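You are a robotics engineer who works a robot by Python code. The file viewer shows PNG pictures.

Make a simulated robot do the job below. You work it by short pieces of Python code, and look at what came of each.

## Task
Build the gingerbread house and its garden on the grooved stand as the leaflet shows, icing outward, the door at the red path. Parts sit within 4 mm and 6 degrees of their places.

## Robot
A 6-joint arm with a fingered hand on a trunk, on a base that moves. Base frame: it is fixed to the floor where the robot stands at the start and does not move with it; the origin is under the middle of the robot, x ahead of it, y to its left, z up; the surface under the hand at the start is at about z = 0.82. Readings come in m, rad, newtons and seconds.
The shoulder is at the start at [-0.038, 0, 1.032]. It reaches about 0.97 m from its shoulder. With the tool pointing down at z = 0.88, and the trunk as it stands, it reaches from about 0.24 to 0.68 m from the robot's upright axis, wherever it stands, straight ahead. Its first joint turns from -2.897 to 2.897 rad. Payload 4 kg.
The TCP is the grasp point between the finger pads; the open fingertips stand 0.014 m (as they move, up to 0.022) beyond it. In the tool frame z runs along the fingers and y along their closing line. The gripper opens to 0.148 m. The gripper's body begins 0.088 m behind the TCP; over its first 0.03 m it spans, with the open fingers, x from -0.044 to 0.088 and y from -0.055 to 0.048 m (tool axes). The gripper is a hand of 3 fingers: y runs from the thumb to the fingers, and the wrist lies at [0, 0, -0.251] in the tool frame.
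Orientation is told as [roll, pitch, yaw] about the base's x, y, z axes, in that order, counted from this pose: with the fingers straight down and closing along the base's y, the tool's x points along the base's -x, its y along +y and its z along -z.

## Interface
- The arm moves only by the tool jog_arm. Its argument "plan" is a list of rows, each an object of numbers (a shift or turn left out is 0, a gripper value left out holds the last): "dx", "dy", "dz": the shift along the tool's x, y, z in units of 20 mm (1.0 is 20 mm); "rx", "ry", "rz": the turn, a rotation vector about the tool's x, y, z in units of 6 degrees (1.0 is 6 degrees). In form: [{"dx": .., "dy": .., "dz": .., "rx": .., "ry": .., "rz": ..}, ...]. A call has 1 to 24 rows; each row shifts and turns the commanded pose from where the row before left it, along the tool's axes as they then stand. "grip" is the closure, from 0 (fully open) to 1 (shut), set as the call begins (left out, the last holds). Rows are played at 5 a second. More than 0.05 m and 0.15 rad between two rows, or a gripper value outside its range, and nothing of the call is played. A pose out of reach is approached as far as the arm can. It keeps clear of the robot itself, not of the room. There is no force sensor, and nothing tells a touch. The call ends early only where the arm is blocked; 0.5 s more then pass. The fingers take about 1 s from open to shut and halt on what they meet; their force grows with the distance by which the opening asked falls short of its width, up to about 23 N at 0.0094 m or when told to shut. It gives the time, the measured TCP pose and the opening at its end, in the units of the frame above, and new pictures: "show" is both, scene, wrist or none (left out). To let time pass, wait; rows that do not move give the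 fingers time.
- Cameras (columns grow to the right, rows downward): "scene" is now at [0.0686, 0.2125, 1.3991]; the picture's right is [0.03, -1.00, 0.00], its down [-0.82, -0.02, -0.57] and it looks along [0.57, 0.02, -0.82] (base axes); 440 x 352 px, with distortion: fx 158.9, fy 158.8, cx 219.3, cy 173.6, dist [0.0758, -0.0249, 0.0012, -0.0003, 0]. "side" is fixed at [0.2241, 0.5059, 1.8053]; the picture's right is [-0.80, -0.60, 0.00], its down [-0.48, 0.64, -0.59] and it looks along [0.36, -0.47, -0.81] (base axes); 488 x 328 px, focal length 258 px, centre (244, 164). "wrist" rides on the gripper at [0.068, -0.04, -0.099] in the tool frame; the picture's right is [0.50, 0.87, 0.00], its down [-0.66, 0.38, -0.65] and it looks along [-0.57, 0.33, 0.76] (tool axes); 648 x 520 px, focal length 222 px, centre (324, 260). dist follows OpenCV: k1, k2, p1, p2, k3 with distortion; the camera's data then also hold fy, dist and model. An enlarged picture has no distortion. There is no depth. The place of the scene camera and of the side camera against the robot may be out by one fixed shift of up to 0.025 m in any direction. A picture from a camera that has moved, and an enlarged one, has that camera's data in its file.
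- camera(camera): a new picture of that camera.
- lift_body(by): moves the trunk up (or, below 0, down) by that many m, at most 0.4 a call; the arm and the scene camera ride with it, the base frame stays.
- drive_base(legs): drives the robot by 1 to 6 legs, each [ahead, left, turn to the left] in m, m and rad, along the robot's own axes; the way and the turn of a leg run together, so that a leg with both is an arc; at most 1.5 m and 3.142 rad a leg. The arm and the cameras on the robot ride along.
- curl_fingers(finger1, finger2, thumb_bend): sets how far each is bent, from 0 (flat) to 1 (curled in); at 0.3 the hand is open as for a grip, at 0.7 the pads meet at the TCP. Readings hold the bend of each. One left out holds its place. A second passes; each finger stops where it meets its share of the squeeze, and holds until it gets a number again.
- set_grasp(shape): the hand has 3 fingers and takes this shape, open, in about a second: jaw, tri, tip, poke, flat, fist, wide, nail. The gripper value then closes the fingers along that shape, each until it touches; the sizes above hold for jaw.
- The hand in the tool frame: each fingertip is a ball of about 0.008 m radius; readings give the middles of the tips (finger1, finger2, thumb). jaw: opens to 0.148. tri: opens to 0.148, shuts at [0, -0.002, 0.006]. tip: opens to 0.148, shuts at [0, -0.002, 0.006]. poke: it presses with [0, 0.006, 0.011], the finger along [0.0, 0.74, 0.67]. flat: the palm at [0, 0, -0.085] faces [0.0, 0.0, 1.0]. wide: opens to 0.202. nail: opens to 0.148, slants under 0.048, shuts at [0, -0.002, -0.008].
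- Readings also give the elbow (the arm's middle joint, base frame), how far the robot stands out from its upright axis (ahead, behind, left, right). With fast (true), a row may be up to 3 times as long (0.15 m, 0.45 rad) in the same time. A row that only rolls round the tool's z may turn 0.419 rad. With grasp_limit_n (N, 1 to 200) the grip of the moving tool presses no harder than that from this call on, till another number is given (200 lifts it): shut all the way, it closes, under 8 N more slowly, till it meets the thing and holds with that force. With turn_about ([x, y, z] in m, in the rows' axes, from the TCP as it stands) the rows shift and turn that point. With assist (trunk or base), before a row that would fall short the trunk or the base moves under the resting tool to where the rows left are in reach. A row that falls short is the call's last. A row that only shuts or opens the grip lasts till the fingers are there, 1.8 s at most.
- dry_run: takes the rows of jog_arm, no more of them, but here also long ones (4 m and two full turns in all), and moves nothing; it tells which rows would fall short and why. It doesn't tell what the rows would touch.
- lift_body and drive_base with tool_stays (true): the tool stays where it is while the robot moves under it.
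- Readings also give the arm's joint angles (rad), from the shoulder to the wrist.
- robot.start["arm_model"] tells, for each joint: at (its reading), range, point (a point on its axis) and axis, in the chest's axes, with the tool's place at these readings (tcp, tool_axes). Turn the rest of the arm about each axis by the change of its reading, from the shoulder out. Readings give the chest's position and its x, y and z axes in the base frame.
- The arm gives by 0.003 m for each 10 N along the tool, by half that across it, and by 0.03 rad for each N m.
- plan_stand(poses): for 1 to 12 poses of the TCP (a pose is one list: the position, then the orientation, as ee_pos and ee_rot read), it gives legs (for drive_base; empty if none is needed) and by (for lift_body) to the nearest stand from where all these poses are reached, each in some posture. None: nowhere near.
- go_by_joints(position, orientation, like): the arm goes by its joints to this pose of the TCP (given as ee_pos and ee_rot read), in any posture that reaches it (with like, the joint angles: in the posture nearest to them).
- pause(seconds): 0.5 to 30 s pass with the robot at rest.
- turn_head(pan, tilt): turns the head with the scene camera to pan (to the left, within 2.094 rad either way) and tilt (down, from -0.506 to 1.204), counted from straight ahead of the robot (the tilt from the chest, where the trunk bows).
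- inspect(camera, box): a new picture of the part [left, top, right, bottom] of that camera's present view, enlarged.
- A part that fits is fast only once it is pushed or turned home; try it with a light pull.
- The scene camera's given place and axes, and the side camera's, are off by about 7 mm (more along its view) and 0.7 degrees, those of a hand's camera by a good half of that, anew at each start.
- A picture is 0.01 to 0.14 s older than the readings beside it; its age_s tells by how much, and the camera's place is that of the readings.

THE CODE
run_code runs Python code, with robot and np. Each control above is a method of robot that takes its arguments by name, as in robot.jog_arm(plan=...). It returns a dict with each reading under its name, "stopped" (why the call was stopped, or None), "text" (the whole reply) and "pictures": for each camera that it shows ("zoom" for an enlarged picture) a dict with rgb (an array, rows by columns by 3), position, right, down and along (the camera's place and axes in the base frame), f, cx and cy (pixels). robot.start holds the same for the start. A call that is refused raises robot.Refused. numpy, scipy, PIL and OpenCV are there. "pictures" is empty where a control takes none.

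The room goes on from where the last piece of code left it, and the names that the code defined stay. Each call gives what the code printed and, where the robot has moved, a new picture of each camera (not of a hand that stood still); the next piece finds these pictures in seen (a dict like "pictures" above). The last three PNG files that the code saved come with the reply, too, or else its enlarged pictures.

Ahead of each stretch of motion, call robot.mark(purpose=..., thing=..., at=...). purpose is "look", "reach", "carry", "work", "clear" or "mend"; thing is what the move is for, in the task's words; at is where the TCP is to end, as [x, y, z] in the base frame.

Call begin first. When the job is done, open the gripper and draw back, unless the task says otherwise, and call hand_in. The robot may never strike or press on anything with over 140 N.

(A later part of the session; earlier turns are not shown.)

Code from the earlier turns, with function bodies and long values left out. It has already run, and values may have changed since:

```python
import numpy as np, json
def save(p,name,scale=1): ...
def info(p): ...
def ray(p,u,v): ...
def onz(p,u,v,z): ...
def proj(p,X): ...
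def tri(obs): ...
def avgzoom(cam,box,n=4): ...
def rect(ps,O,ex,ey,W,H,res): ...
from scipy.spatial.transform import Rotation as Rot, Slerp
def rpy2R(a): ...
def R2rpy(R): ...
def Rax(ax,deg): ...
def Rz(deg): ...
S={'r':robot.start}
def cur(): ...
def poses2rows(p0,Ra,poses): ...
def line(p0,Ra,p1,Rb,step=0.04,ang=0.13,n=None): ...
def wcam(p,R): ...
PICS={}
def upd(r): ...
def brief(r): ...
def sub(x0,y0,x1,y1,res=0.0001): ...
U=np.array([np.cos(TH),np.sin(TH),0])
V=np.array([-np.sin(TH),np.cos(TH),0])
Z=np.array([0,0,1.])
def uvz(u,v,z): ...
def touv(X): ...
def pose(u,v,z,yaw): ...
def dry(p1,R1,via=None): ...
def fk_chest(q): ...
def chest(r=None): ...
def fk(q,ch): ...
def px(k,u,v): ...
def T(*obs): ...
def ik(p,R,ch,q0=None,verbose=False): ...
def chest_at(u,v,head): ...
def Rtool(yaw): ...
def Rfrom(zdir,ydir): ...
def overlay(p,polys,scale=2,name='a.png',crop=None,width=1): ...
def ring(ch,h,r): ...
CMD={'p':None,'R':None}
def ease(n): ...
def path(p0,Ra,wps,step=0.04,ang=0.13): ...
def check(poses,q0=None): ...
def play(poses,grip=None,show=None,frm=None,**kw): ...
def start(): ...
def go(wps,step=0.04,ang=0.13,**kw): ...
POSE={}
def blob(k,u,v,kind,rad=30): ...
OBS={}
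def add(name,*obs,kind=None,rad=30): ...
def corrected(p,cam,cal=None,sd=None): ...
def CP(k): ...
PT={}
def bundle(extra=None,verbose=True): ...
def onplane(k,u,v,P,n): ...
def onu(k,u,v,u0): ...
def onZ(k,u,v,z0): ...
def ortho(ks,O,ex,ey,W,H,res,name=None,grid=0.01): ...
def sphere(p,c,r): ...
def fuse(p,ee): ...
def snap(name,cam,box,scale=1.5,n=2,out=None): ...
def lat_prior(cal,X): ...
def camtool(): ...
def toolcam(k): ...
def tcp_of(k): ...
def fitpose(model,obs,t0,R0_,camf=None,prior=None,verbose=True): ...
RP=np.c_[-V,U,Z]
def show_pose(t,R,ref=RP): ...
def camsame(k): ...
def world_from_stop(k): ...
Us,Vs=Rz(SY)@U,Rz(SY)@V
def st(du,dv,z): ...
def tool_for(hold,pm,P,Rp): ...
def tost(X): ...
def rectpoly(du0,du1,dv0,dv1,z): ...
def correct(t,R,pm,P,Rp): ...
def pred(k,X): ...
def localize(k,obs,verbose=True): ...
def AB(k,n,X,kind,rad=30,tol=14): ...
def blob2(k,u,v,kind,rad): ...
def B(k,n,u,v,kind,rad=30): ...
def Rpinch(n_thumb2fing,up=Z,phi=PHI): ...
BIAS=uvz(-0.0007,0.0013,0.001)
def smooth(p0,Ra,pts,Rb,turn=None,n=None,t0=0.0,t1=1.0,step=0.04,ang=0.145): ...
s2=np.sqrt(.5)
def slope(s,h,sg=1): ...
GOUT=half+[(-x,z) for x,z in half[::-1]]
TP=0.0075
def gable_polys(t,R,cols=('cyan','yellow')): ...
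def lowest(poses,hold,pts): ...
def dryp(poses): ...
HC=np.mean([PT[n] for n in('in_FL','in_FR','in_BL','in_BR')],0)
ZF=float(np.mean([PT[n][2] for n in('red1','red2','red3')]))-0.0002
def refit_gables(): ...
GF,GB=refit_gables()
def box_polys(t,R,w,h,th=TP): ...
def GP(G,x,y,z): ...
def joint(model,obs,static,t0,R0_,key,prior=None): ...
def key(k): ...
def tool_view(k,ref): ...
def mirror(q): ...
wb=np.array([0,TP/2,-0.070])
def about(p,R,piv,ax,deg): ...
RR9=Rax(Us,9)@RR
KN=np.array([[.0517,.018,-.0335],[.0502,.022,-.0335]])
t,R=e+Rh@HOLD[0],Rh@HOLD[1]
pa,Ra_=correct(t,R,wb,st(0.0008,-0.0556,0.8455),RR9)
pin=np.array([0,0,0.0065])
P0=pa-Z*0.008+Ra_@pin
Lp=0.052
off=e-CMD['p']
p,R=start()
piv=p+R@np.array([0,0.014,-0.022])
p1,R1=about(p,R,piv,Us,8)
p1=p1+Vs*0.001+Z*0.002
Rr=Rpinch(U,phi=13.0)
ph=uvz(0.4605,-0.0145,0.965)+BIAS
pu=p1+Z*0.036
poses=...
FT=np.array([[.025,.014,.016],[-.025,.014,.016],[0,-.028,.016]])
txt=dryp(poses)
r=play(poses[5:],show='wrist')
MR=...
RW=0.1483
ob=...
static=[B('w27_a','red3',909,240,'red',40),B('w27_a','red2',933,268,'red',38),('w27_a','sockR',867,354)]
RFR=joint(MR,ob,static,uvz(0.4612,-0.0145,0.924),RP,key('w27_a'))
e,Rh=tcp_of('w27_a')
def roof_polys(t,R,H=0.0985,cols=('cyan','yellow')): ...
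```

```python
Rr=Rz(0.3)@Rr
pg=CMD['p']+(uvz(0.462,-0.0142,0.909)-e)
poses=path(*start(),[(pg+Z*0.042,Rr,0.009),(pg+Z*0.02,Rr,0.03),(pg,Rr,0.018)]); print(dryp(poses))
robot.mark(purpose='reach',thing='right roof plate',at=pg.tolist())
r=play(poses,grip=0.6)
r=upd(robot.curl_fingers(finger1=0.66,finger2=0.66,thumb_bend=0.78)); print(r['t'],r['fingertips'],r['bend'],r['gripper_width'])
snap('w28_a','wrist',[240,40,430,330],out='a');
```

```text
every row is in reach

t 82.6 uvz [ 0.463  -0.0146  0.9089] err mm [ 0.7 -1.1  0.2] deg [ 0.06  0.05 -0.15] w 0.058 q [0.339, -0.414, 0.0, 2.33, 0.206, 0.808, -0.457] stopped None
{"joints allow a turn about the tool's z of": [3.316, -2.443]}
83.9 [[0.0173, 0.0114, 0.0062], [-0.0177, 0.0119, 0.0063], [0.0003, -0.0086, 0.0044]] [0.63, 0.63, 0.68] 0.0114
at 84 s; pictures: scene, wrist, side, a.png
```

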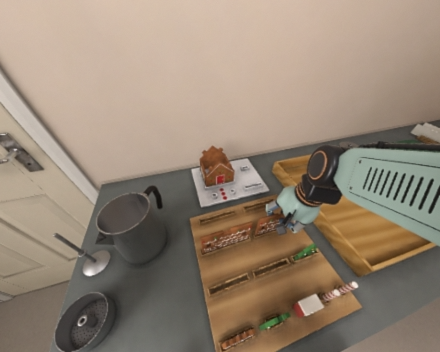

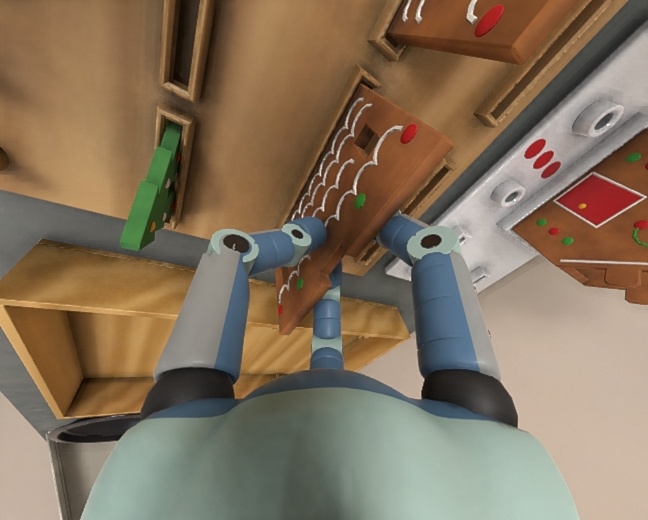

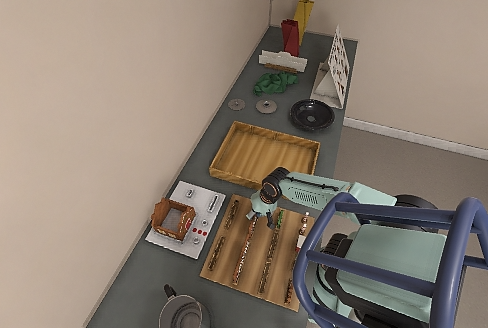

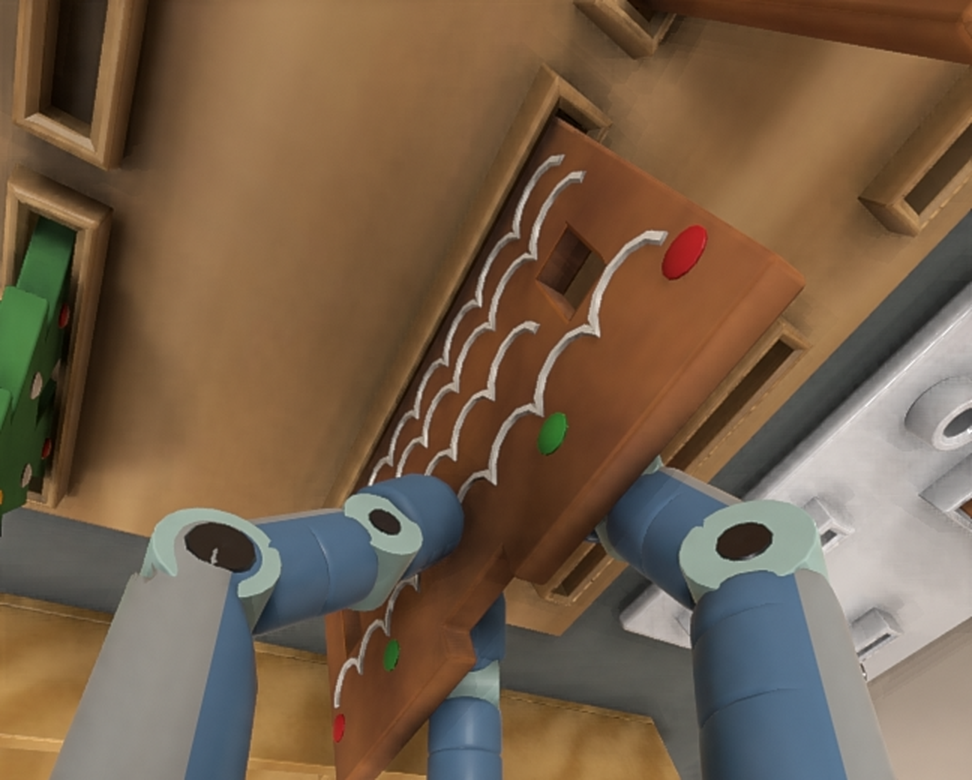

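```python
ob=[B('w28_a','redL',685,252,'red',45),B('w28_a','gL',553,433,'green',35),B('w28_a','gR',391,655,'green',25),B('w28_a','redR',339,728,'red',20),('w28_a','hLob',568,222),('w28_a','hLot',605,262),('w28_a','hLit',572,320),('w28_a','hLib',537,279),('w28_a',(-RW/2,TP,0),807,284)]
t,R=fitpose(MR,ob,*RFR); show_pose(t,R); e,Rh=tcp_of('w28_a'); HOLD=(Rh.T@(t-e),Rh.T@R); print(HOLD)
APEX=(GP(GF,0,TP/2,0)+GP(GB,0,TP/2,0))/2; print(tost(APEX))
def roof_pose(side,alpha=45,off=0.0,s0=0.0,du=0.0):
    """side -1 right, +1 left; hinged at the gables' shoulders; returns the origin (ridge middle, iced face) and axes"""
    d=(side*Vs-Z)*s2; n=(side*Vs+Z)*s2; sh=APEX+d*0.0843
    a=np.radians(alpha); da=side*Vs*np.cos(a)-Z*np.sin(a); na=side*Vs*np.sin(a)+Z*np.cos(a)
    return sh-da*(0.0843-s0)+na*TP+n*off+Us*du,np.c_[-side*Us,-na,-da]
tp,Rp_=roof_pose(-1,47,0.024,-0.0008); print(np.linalg.det(Rp_))
p2,R2=tool_for(HOLD,(0,0,0),tp,Rp_); p2=p2+BIAS; nR=(-Vs+Z)*s2
p,R=start(); pu=p+Z*0.022
poses=line(p,R,pu,R,n=2)+smooth(pu,R,[pu+Z*0.11,uvz(0.47,-0.02,1.03),uvz(0.64,0.0,1.02),p2+nR*0.075,p2],R2,turn=90,t0=0.17,t1=0.8,step=0.035,ang=0.12)
CR=[(x,TP,z) for x in(-.074,.074) for z in(0,-.099)]
for L_,(q,Q) in zip(lowest(poses,HOLD,CR),poses): print((L_-np.array([HC@U,HC@V,0])).ravel().round(3),tost(q+Q@np.array([0,.014,.016])).round(3))
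txt=dryp(poses); print(len(poses),txt,check(poses))
```

```text
res [1.9, 0.6, 0.8, 0.2, 1.2, 2.5, 1.4, 1.1, 2.5]
sd [0.38 0.23 0.43 0.4  0.48 0.31]
uvz [ 0.4633 -0.0148  0.9229] rot about u,v,z [-0.18  1.12  0.14]
(array([ 0.0003,  0.0038, -0.0139]), array([[-1.    , -0.0004,  0.0052],
       [ 0.0009,  0.9699,  0.2433],
       [-0.0051,  0.2433, -0.9699]]))
[ 0.0007 -0.0002  0.9585]
0.9999999999999997
[-0.29  -0.039  0.934 -0.292 -0.039  0.835 -0.29  -0.187  0.934 -0.292 -0.187  0.835] [-0.279 -0.118  0.907]
[-0.29  -0.039  0.945 -0.292 -0.039  0.846 -0.29  -0.187  0.945 -0.292 -0.187  0.846] [-0.279 -0.118  0.918]
[-0.289 -0.039  0.978 -0.291 -0.04   0.879 -0.289 -0.187  0.979 -0.291 -0.188  0.88 ] [-0.278 -0.118  0.952]
[-0.282 -0.039  1.009 -0.284 -0.04   0.91  -0.281 -0.187  1.01  -0.283 -0.188  0.911] [-0.27  -0.118  0.983]
[-0.283 -0.039  1.018 -0.29  -0.04   0.919 -0.266 -0.186  1.018 -0.273 -0.187  0.919] [-0.265 -0.116  0.991]
[-0.281 -0.039  1.024 -0.293 -0.041  0.925 -0.249 -0.183  1.024 -0.261 -0.186  0.926] [-0.257 -0.114  0.997]
[-0.277 -0.039  1.028 -0.293 -0.044  0.931 -0.23  -0.179  1.029 -0.246 -0.185  0.931] [-0.247 -0.112  1.001]
[-0.271 -0.039  1.031 -0.291 -0.048  0.935 -0.21  -0.174  1.032 -0.229 -0.183  0.935] [-0.235 -0.109  1.003]
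[-0.263 -0.04   1.033 -0.285 -0.054  0.938 -0.188 -0.168  1.033 -0.21  -0.181  0.938] [-0.222 -0.107  1.005]
[-0.252 -0.041  1.034 -0.277 -0.06   0.94  -0.165 -0.161  1.034 -0.19  -0.179  0.94 ] [-0.206 -0.104  1.006]
[-0.24  -0.043  1.034 -0.266 -0.067  0.941 -0.141 -0.152  1.034 -0.167 -0.176  0.941] [-0.189 -0.101  1.006]
[-0.226 -0.044  1.033 -0.253 -0.074  0.943 -0.116 -0.143  1.033 -0.142 -0.173  0.943] [-0.171 -0.098  1.005]
[-0.211 -0.046  1.032 -0.237 -0.082  0.943 -0.091 -0.133  1.032 -0.117 -0.169  0.943] [-0.151 -0.095  1.004]
[-0.195 -0.048  1.03  -0.219 -0.09   0.944 -0.067 -0.122  1.03  -0.091 -0.164  0.944] [-0.131 -0.091  1.002]
[-0.178 -0.05   1.028 -0.2   -0.098  0.944 -0.043 -0.11   1.028 -0.064 -0.158  0.944] [-0.111 -0.087  1.   ]
[-0.161 -0.052  1.025 -0.179 -0.106  0.944 -0.021 -0.098  1.025 -0.038 -0.152  0.944] [-0.092 -0.083  0.998]
[-0.145 -0.054  1.022 -0.157 -0.113  0.943  0.    -0.085  1.022 -0.013 -0.144  0.943] [-0.073 -0.079  0.995]
[-0.129 -0.055  1.018 -0.136 -0.12   0.942  0.018 -0.071  1.018  0.011 -0.135  0.942] [-0.055 -0.074  0.991]
[-0.112 -0.055  1.012 -0.113 -0.122  0.94   0.036 -0.057  1.012  0.035 -0.125  0.94 ] [-0.037 -0.068  0.986]
[-0.085 -0.039  1.    -0.087 -0.106  0.928  0.063 -0.041  1.     0.061 -0.109  0.928] [-0.011 -0.051  0.974]
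[-0.074 -0.016  0.979 -0.075 -0.084  0.907  0.074 -0.019  0.979  0.073 -0.086  0.907] [ 0.    -0.028  0.953]
21 every row is in reach
 {'err': np.float64(0.0), 'qmin': array([-0.24, -0.47,  0.  ,  0.84, -0.54,  0.84, -1.37]), 'qmax': array([ 0.35,  0.56,  0.  ,  2.31,  0.2 ,  1.65, -0.41]), 'qend': array([-0.24,  0.56,  0.  ,  0.84, -0.54,  1.65, -1.33])}
at 84 s; pictures: scene, wrist, side
```

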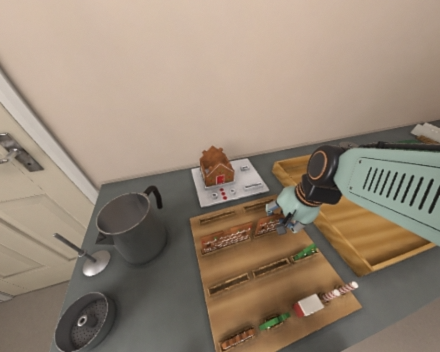

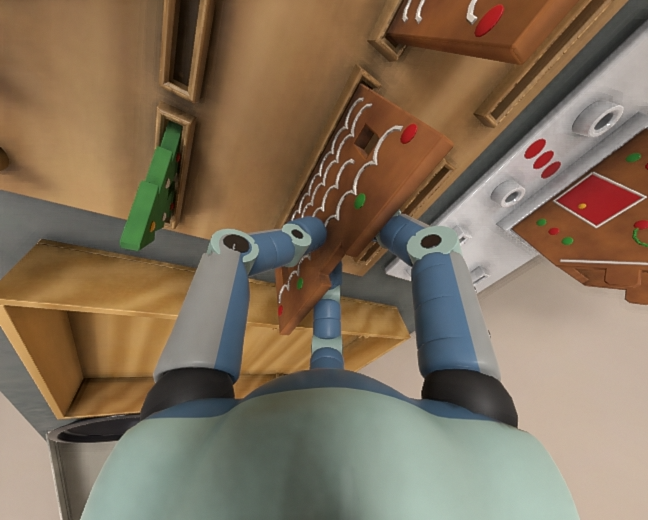

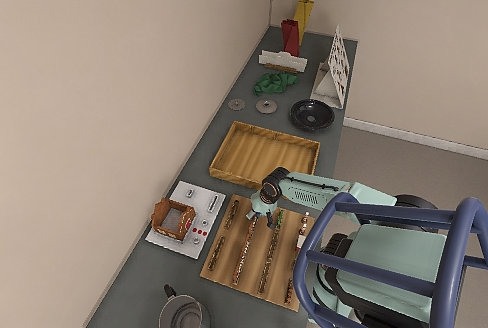

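```python
tp,Rp_=roof_pose(-1,47,0.042,-0.0008); p2,R2=tool_for(HOLD,(0,0,0),tp,Rp_); p2=p2+BIAS
poses=line(p,R,pu,R,n=2)+smooth(pu,R,[pu+Z*0.11,uvz(0.47,-0.02,1.03),uvz(0.64,0.0,1.02),p2+nR*0.04,p2],R2,turn=90,t0=0.17,t1=0.85,step=0.035,ang=0.12)
txt=dryp(poses); assert 'every row' in txt
robot.mark(purpose='carry',thing='right roof plate',at=(p2-nR*0.042).tolist())
r=play(poses,show='wrist'); print(r['fingertips'])
snap('w29_a','wrist',[240,40,500,340],out='a')
snap('c29_a','scene',[183,125,263,195],2.5,out='b')
snap('s29_a','side',[138,178,218,247],2,out='c');
```

```text
t 88.5 uvz [0.7609 0.0524 0.9871] err mm [ 1.2 -1.5  0.5] deg [ 0.27  0.11 -0.25] w 0.0113 q [-0.211, 0.555, 0.0, 0.803, -0.536, 1.679, -1.374] stopped None
{"joints allow a turn about the tool's z of": [4.363, -1.571]}
[[0.0164, 0.0132, 0.0069], [-0.0156, 0.0094, 0.0065], [-0.0005, -0.0092, 0.0052]]
at 88 s; pictures: scene, wrist, side, a.png, b.png, c.png
```

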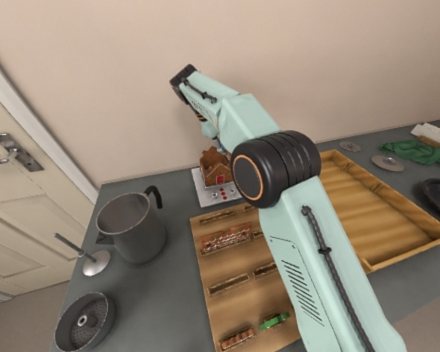

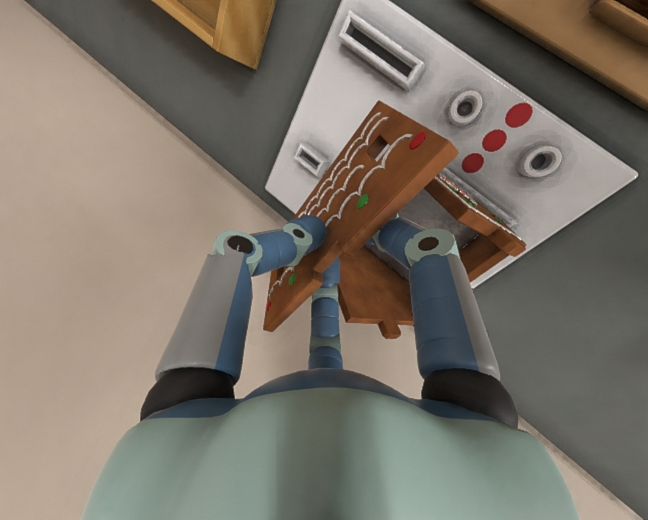

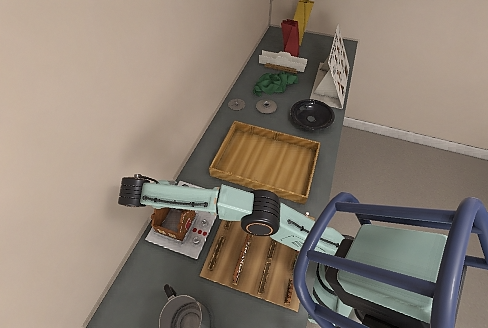

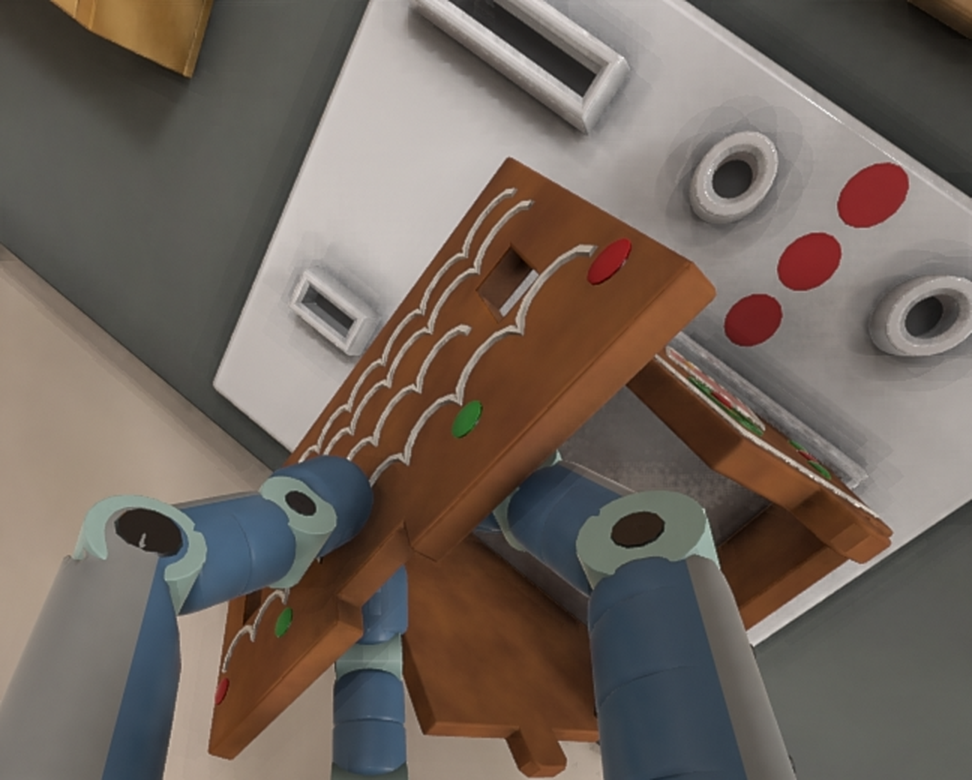

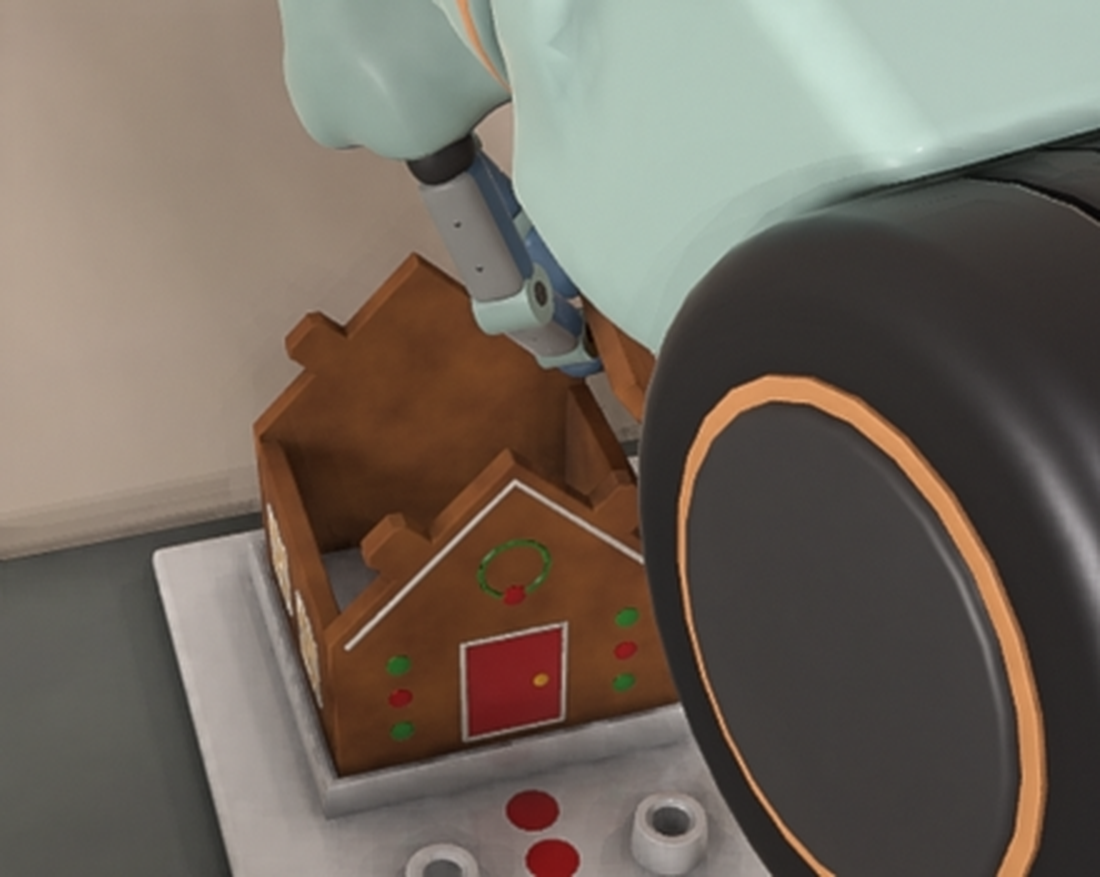

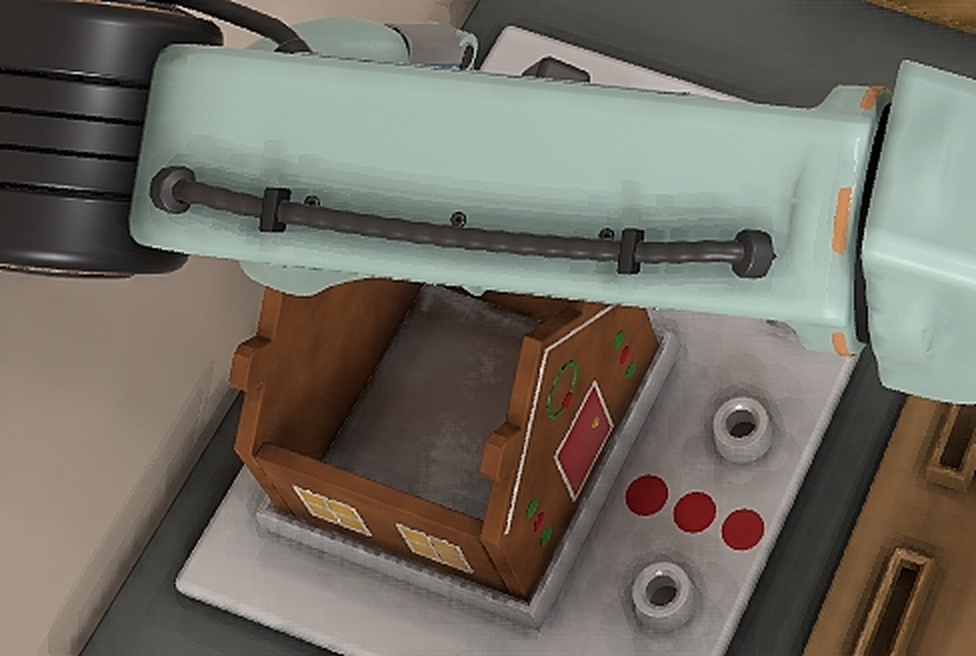

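```python
k='w29_a'
obs=[(k,'redL',610,261),(k,'gL',467,419),(k,'gR',284,622),(k,'redR',222,690),(k,'hLob',513,245),(k,'hLot',539,274),(k,'hLit',501,317),(k,'hLib',476,289),(k,(-RW/2,TP,0),716,294),(k,(RW/2,0,0),208,751),(k,(RW/2,TP,0),231,760)]
static=[(k,'red1',753,320),(k,'red2',809,262),(k,'red3',873,195),(k,'sockR',734,176),(k,'sockL',927,316),(k,'treeslot',326,309)]
e,Rh=cur(); t0=e+Rh@HOLD[0]; R0_=Rh@HOLD[1]
t,R=joint(MR,obs,static,t0,R0_,('wrist',43))
tt,Rt=roof_pose(-1,45)
show_pose(t,R,Rt); print('target',touv(tt)); print('delta in plate axes',Rt.T@(t-tt), np.degrees(Rot.from_matrix(Rt.T@R).as_rotvec()))
e2,R2=tcp_of(k); print('hold',R2.T@(t-e2)); print(R2.T@R)
overlay(CP(k),roof_polys(t,R)+gable_polys(*GF,cols=('red','magenta'))+gable_polys(*GB,cols=('red','magenta')),scale=2,name='a.png')
```

```text
res [2.6 0.9 1.5 0.7 0.6 2.  4.4 0.5 2.4 1.3 0.9 1.  0.8 1.5 1.8 3.8 1.5] stop [-1.   1.4  0.1  1.   0.5  1.1]
uvz [0.7603 0.0612 0.9983] rot about u,v,z [11.34 -4.68 -5.14]
target [0.7609 0.0941 0.9638]
delta in plate axes [-0.0001 -0.0477  0.0011] [11.418   0.4599 -6.8153]
hold [ 0.0007 -0.0008 -0.0129]
[[-0.993  -0.1174  0.0122]
 [-0.1159  0.9894  0.0871]
 [-0.0223  0.0851 -0.9961]]
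at 88 s; pictures: a.png
```

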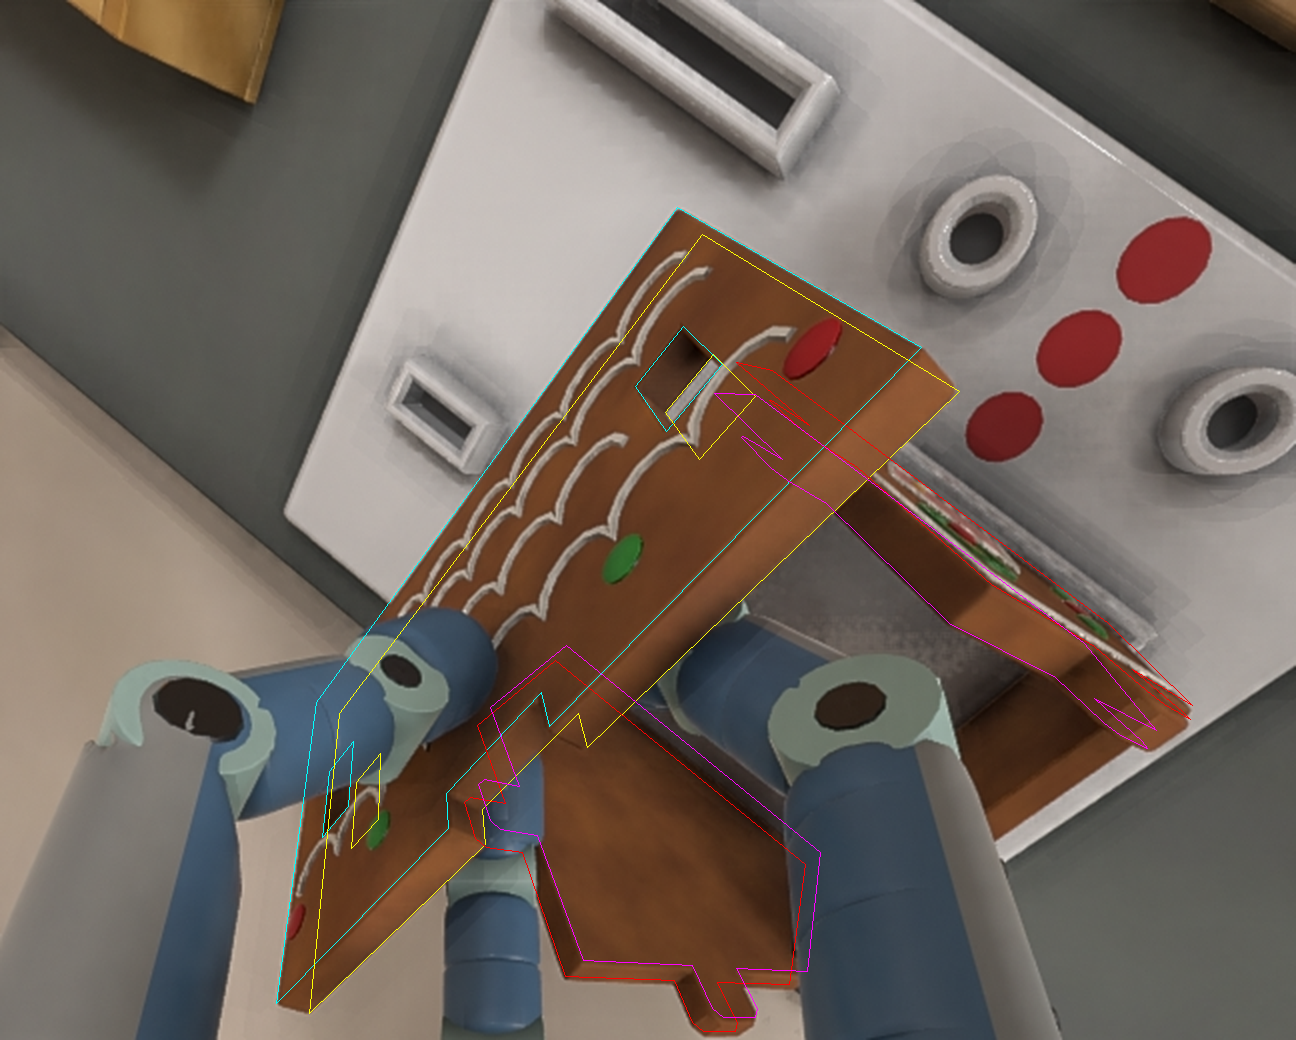

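```python
T29=(t,R)
pm=(0,TP,-0.0456)
def rt(alpha,off,s0=0.0,du=0.0,side=-1):
    tt,Rt=roof_pose(side,alpha,off,s0,du); return tt+Rt@np.array(pm),Rt
for al,off in((47,0.02),(45,0.0)):
    P,Rp=rt(al,off,-0.0008); p1,R1=correct(t,R,pm,P,Rp)
    print(touv(p1),touv(R1[:,2]),check(line(*start(),p1,R1)))
    for kn in [(0.053,0.02,-0.034),(-0.053,0.02,-0.034),(0.016,0.013,0.007),(-0.016,0.009,0.0065),(0.03,0.035,-0.085),(-0.03,0.035,-0.085)]:
        X=p1+R1@np.array(kn); d=X-APEX; print('  ',kn,'du',round(d@Us,4),'left normal',round(d@((Vs+Z)*s2),4),'left s',round(d@((Vs-Z)*s2),4))
print(S['r']['fingertips'] if 'fingertips' in S['r'] else S['r'].keys())
```

```text
[0.7601 0.0691 0.97  ] [-0.0288 -0.621  -0.7833] {'err': np.float64(0.0), 'qmin': array([-0.29,  0.58,  0.  ,  0.82, -0.7 ,  1.69, -1.4 ]), 'qmax': array([-0.26,  0.61,  0.  ,  0.82, -0.62,  1.71, -1.38]), 'qend': array([-0.29,  0.61,  0.  ,  0.82, -0.7 ,  1.71, -1.4 ])}
   (0.053, 0.02, -0.034) du -0.0548 left normal 0.0231 left s -0.02
   (-0.053, 0.02, -0.034) du 0.0504 left normal 0.0226 left s -0.0075
   (0.016, 0.013, 0.007) du -0.018 left normal -0.0186 left s -0.0179
   (-0.016, 0.009, 0.0065) du 0.0142 left normal -0.0188 left s -0.0181
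   (0.03, 0.035, -0.085) du -0.0328 left normal 0.0753 left s -0.0084
   (-0.03, 0.035, -0.085) du 0.0268 left normal 0.0751 left s -0.0012
[0.7603 0.0853 0.9544] [-0.0293 -0.648  -0.7611] {'err': np.float64(0.0), 'qmin': array([-0.33,  0.59,  0.  ,  0.83, -0.73,  1.69, -1.36]), 'qmax': array([-0.27,  0.64,  0.  ,  0.83, -0.64,  1.72, -1.35]), 'qend': array([-0.33,  0.64,  0.  ,  0.83, -0.73,  1.72, -1.35])}
   (0.053, 0.02, -0.034) du -0.0548 left normal 0.023 left s 0.0037
   (-0.053, 0.02, -0.034) du 0.0504 left normal 0.022 left s 0.0162
   (0.016, 0.013, 0.007) du -0.018 left normal -0.0188 left s 0.0044
   (-0.016, 0.009, 0.0065) du 0.0142 left normal -0.0189 left s 0.0042
   (0.03, 0.035, -0.085) du -0.0328 left normal 0.0748 left s 0.0172
   (-0.03, 0.035, -0.085) du 0.0268 left normal 0.0743 left s 0.0243
[[0.0164, 0.0132, 0.0069], [-0.0156, 0.0094, 0.0065], [-0.0005, -0.0092, 0.0052]]
at 88 s; pictures: none, as the robot has not moved
```

```python
P,Rp=rt(46.5,0.019,-0.0008); p1,R1=correct(t,R,pm,P,Rp)
robot.mark(purpose='carry',thing='right roof plate',at=list(map(float,p1)))
r=play(line(*start(),p1,R1,n=5))
print(r['fingertips'])
snap('w30_a','wrist',[0,0,648,520],scale=2,out='a')
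print(PICS['w30_a']['rgb'].shape)
```

```text
t 89.9 uvz [0.7615 0.0699 0.9697] err mm [ 1.4 -0.4  0.7] deg [0.04 0.06 0.02] w 0.0113 q [-0.295, 0.618, 0.0, 0.812, -0.707, 1.719, -1.401] stopped None
{"joints allow a turn about the tool's z of": [4.363, -1.571]}
[[0.0164, 0.0132, 0.0069], [-0.0156, 0.0094, 0.0065], [-0.0005, -0.0092, 0.0052]]
(520, 648, 3)
at 90 s; pictures: scene, wrist, side, a.png
```

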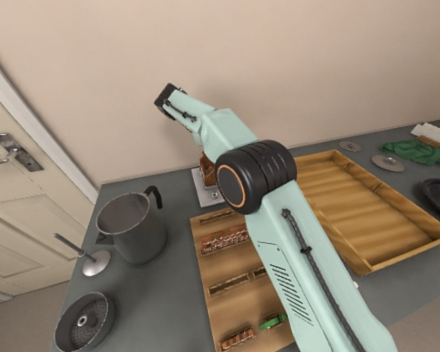

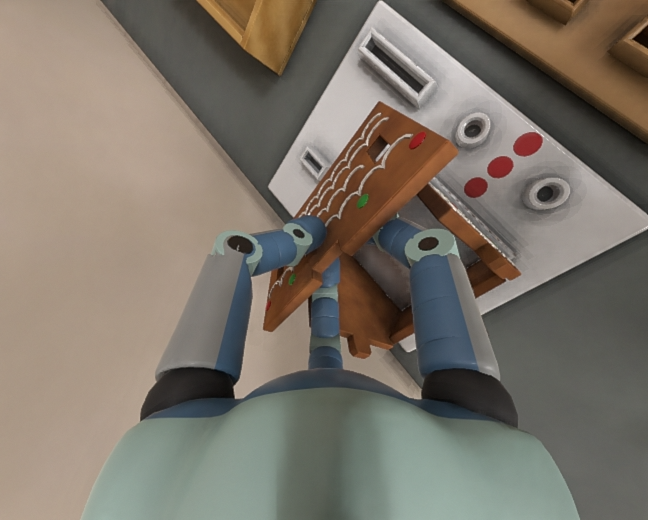

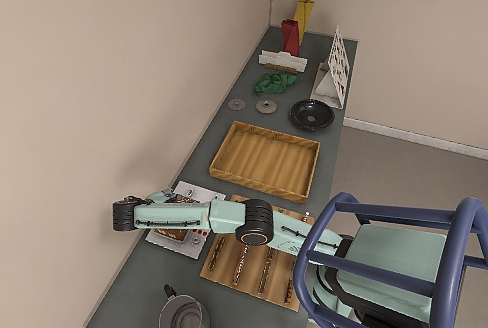

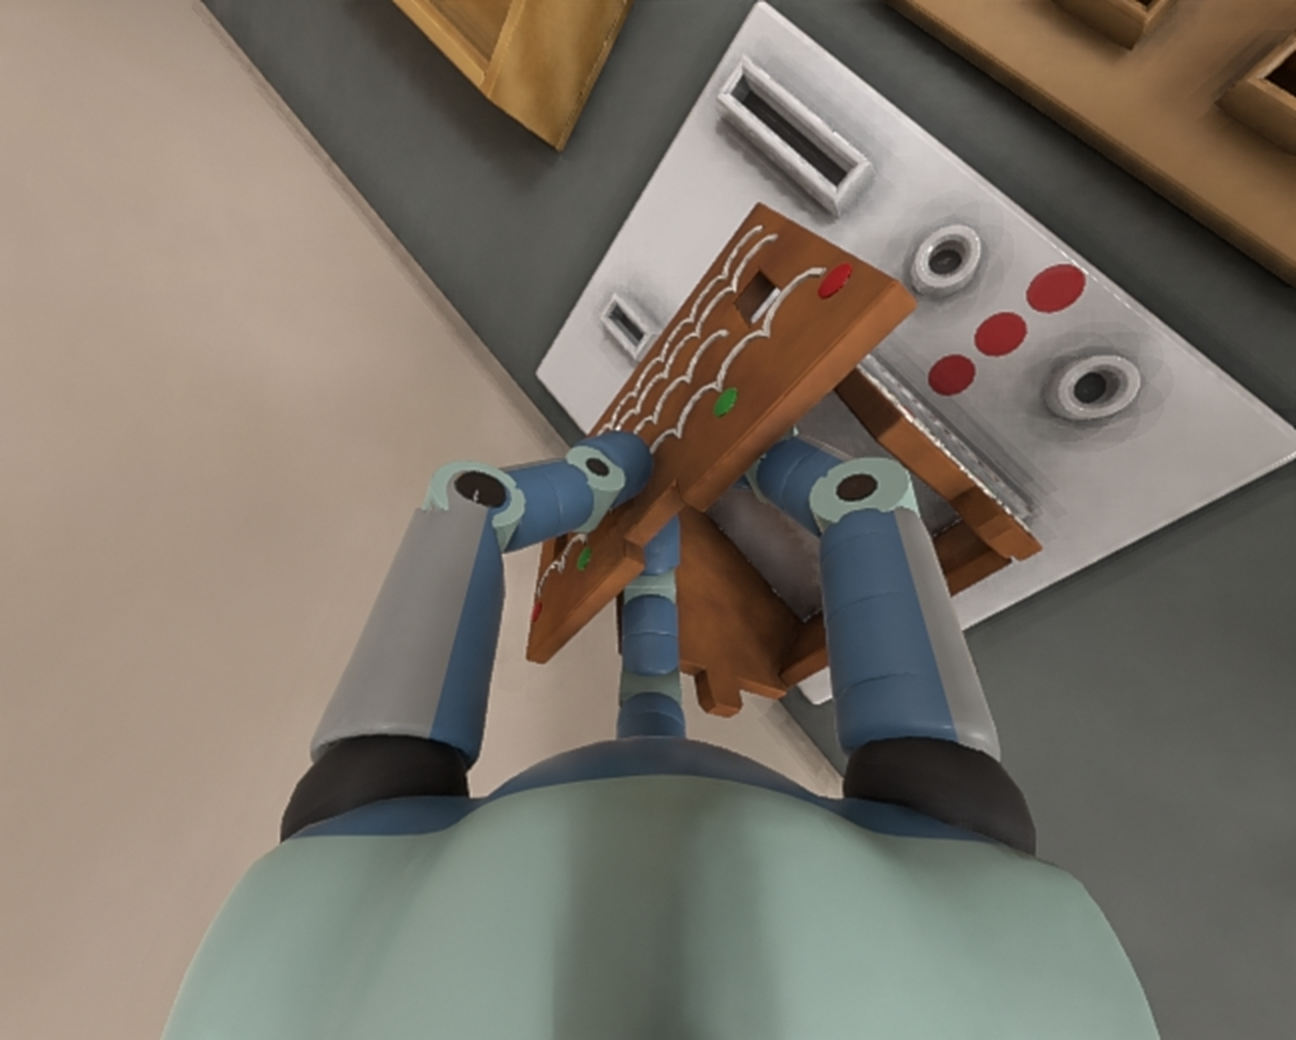

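```python
snap('w30_b','wrist',[250,60,580,380],scale=2,out='b')
k='w30_b'
e2,R2=tcp_of('w29_a'); HOLD=(R2.T@(T29[0]-e2),R2.T@T29[1])
e2,R2=tcp_of(k); t0=e2+R2@HOLD[0]; R0_=R2@HOLD[1]
overlay(CP(k),roof_polys(t0,R0_)+gable_polys(*GF,cols=('red','magenta'))+gable_polys(*GB,cols=('red','magenta'))+[([PT[n]],'lime') for n in('red1','red2','red3','sockR','sockL','treeslot','fslot')],scale=2,name='a.png')
print(PICS[k]['rgb'].shape)
```

```text
(520, 648, 3)
at 90 s; pictures: b.png, a.png
```

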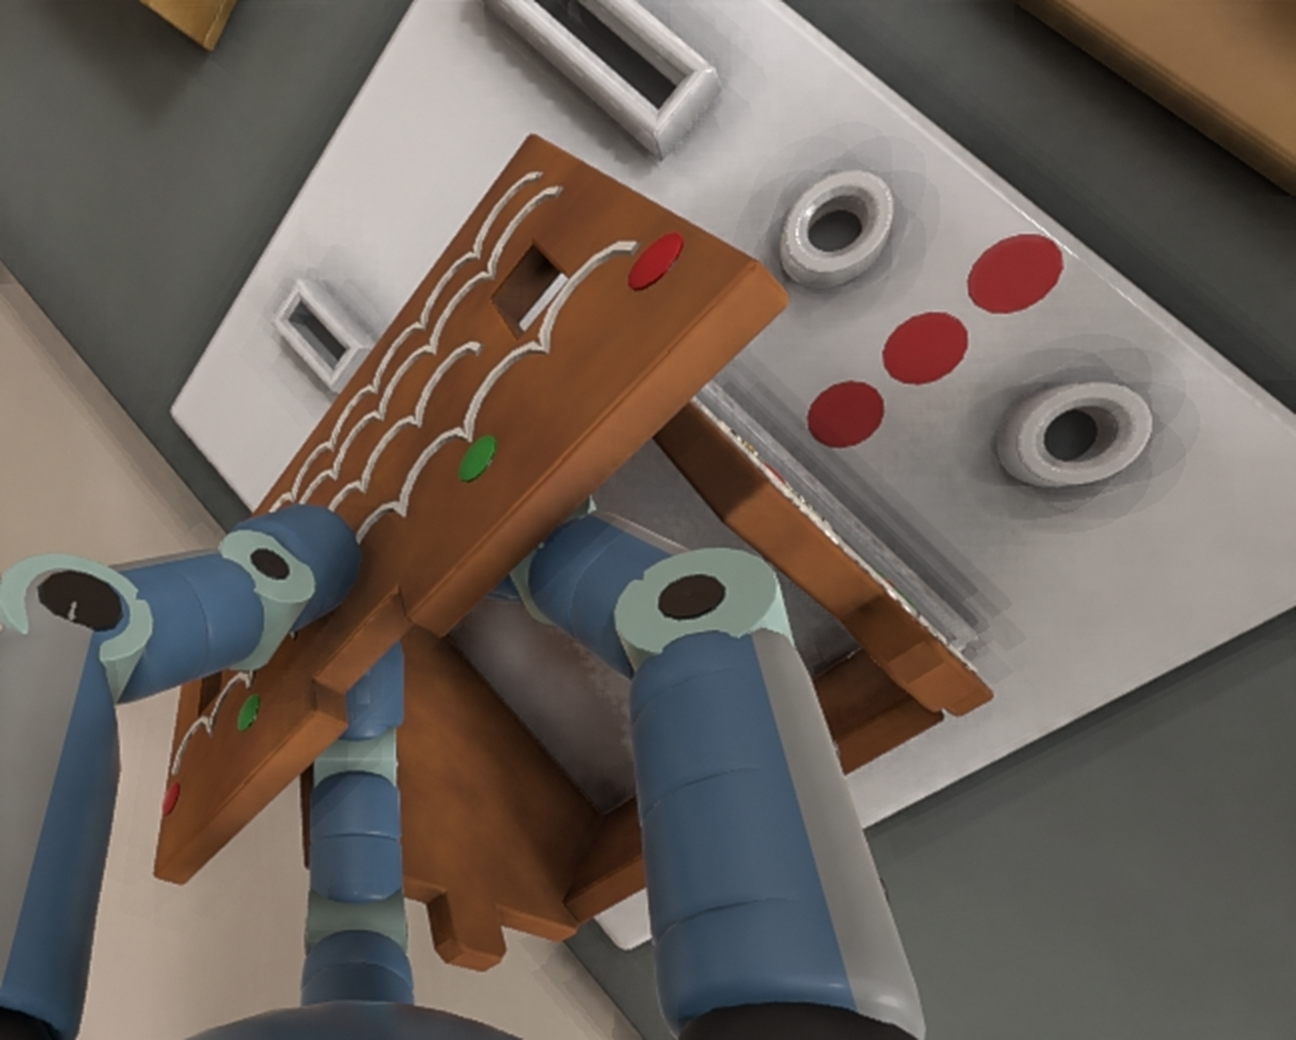

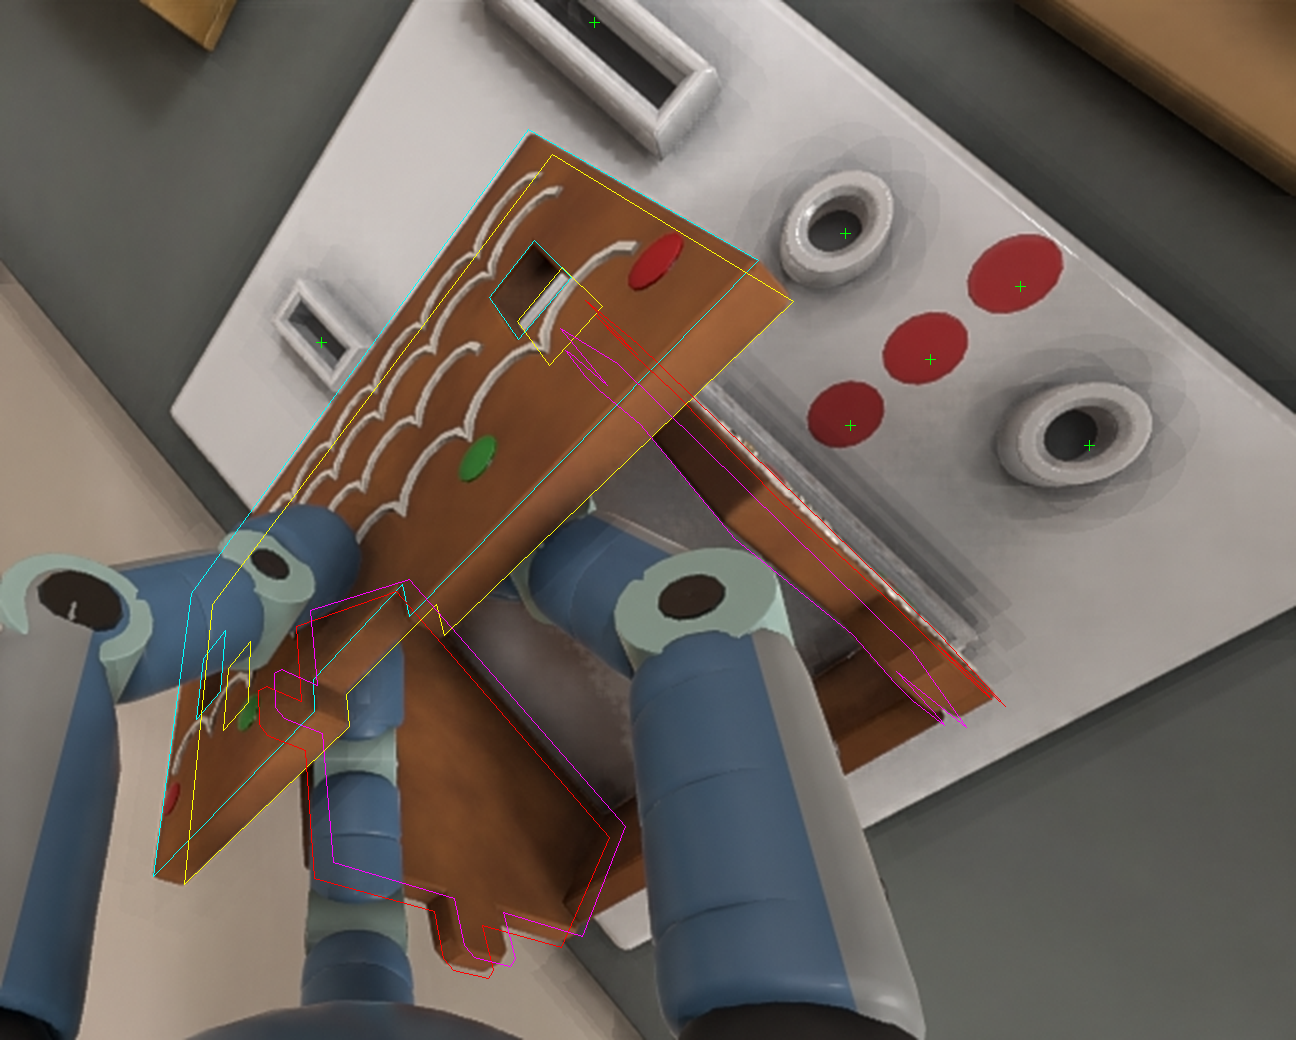

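```python
print(np.array(GOUT).round(4).tolist())
k='w30_b'
obs=[B(k,'redL',656,262,'red'),B(k,'gL',477,458,'green'),B(k,'gR',248,712,'green',15),(k,'redR',171,799),(k,'hLob',534,243),(k,'hLot',568,275),(k,'hLit',520,337),(k,'hLib',491,299),(k,(-RW/2,TP,0),791,299),(k,(-RW/2,0,0),756,260),(k,(RW/2,0,0),154,874),(k,(RW/2,TP,0),183,884),(k,(-RW/2,0,-0.0985),531,133),(k,(-0.0128,TP,0),444,637),(k,(0.0128,0,0),314,711)]
static=[B(k,'red1',846,413,'red',60),B(k,'red2',925,348,'red',60),B(k,'red3',1015,273,'red',60),(k,'sockR',839,222),(k,'sockL',1086,431),(k,'treeslot',316,333),(k,GP(GF,0,TP,GOUT[[abs(a[0])<1e-4 for a in GOUT].index(True)][1]),725,520)]
print(obs[:3],static[:3])
key=('wrist',POSE[k]['stop'])
t,R=joint(MR,obs,static,t0,R0_,key)
tt,Rt=roof_pose(-1,45)
print('delta at pm in plate axes',Rt.T@(t+R@np.array(pm)-tt-Rt@np.array(pm)), np.degrees(Rot.from_matrix(Rt.T@R).as_rotvec()))
overlay(CP(k),roof_polys(t,R)+gable_polys(*GF,cols=('red','magenta'))+gable_polys(*GB,cols=('red','magenta'))+[([PT[n]],'lime') for n in('red1','red2','red3','sockR','sockL','treeslot','fslot')],scale=2,name='a.png')
```

```text
[[0.0, 0.0], [0.0257, -0.0257], [0.0338, -0.0175], [0.0373, -0.0175], [0.0458, -0.026], [0.0458, -0.0296], [0.0377, -0.0377], [0.0597, -0.0597], [0.0597, -0.13], [-0.0597, -0.13], [-0.0597, -0.0597], [-0.0377, -0.0377], [-0.0458, -0.0296], [-0.0458, -0.026], [-0.0373, -0.0175], [-0.0338, -0.0175], [-0.0257, -0.0257], [0.0, 0.0]]
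[('w30_b', 'redL', np.float64(655.4162790697675), np.float64(261.24883720930234)), ('w30_b', 'gL', np.float64(477.5314960629921), np.float64(458.1299212598425)), ('w30_b', 'gR', np.float64(248.41071428571428), np.float64(711.875))] [('w30_b', 'red1', np.float64(845.3342245989305), np.float64(414.1385026737968)), ('w30_b', 'red2', np.float64(924.9452488687783), np.float64(348.1361990950226)), ('w30_b', 'red3', np.float64(1015.0673864482502), np.float64(273.50074460163813))]
res [2.2 0.8 1.  1.2 0.8 2.1 1.5 0.4 0.7 0.9 1.4 0.8 0.3 0.9 0.2 0.1 0.3 0.1 0.7 1.  0.5 0.2] stop [ 0.   3.  -0.7  1.4 -0.1 -0.5]
delta at pm in plate axes [ 0.0015 -0.0194  0.0007] [ 1.9308 -0.2535  0.1352]
at 90 s; pictures: a.png
```

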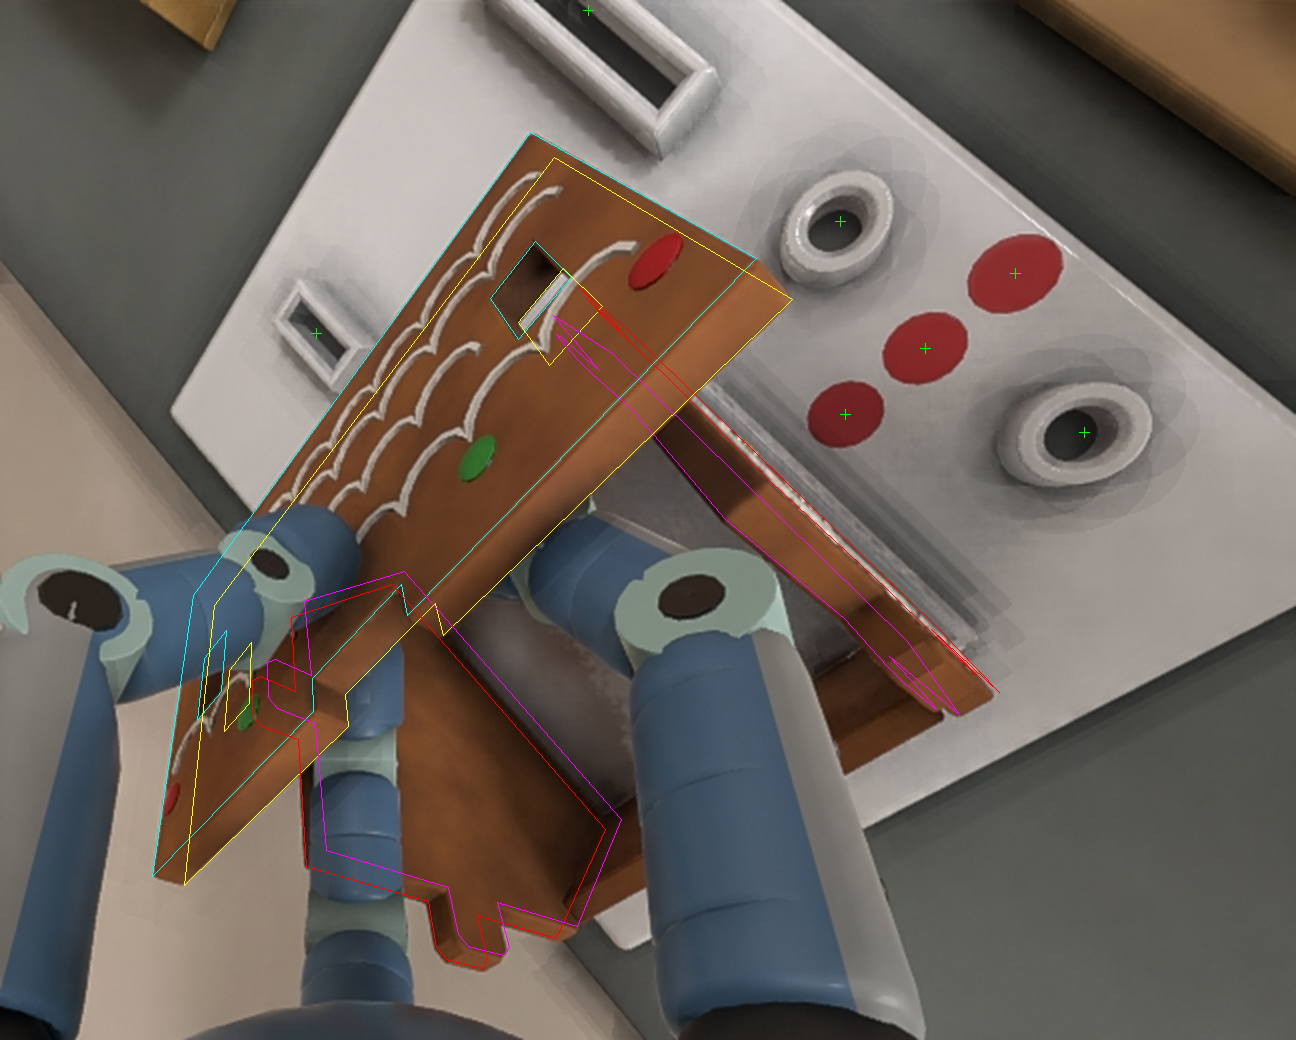

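```python
T30=(t,R); e2,R2=tcp_of(k); HOLD=(R2.T@(t-e2),R2.T@R)
pa=correct(t,R,pm,*rt(46.5,0.0165,-0.0008)); pb=correct(t,R,pm,*rt(46,0.007,-0.0005))
robot.mark(purpose='carry',thing='right roof plate',at=list(map(float,pb[0])))
r=play([pa]+line(*pa,*pb,n=3))
print(r['fingertips'])
snap('w31_b','wrist',[250,60,580,380],scale=2,out='b')
```

```text
t 90.9 uvz [0.7612 0.0777 0.9595] err mm [ 2.3 -1.3 -0.7] deg [ 0.33  0.2  -0.11] w 0.0113 q [-0.311, 0.632, 0.0, 0.824, -0.716, 1.721, -1.374] stopped None
{"joints allow a turn about the tool's z of": [4.363, -1.571]}
[[0.0164, 0.0132, 0.0069], [-0.0156, 0.0094, 0.0065], [-0.0005, -0.0092, 0.0052]]
at 91 s; pictures: scene, wrist, side, b.png
```

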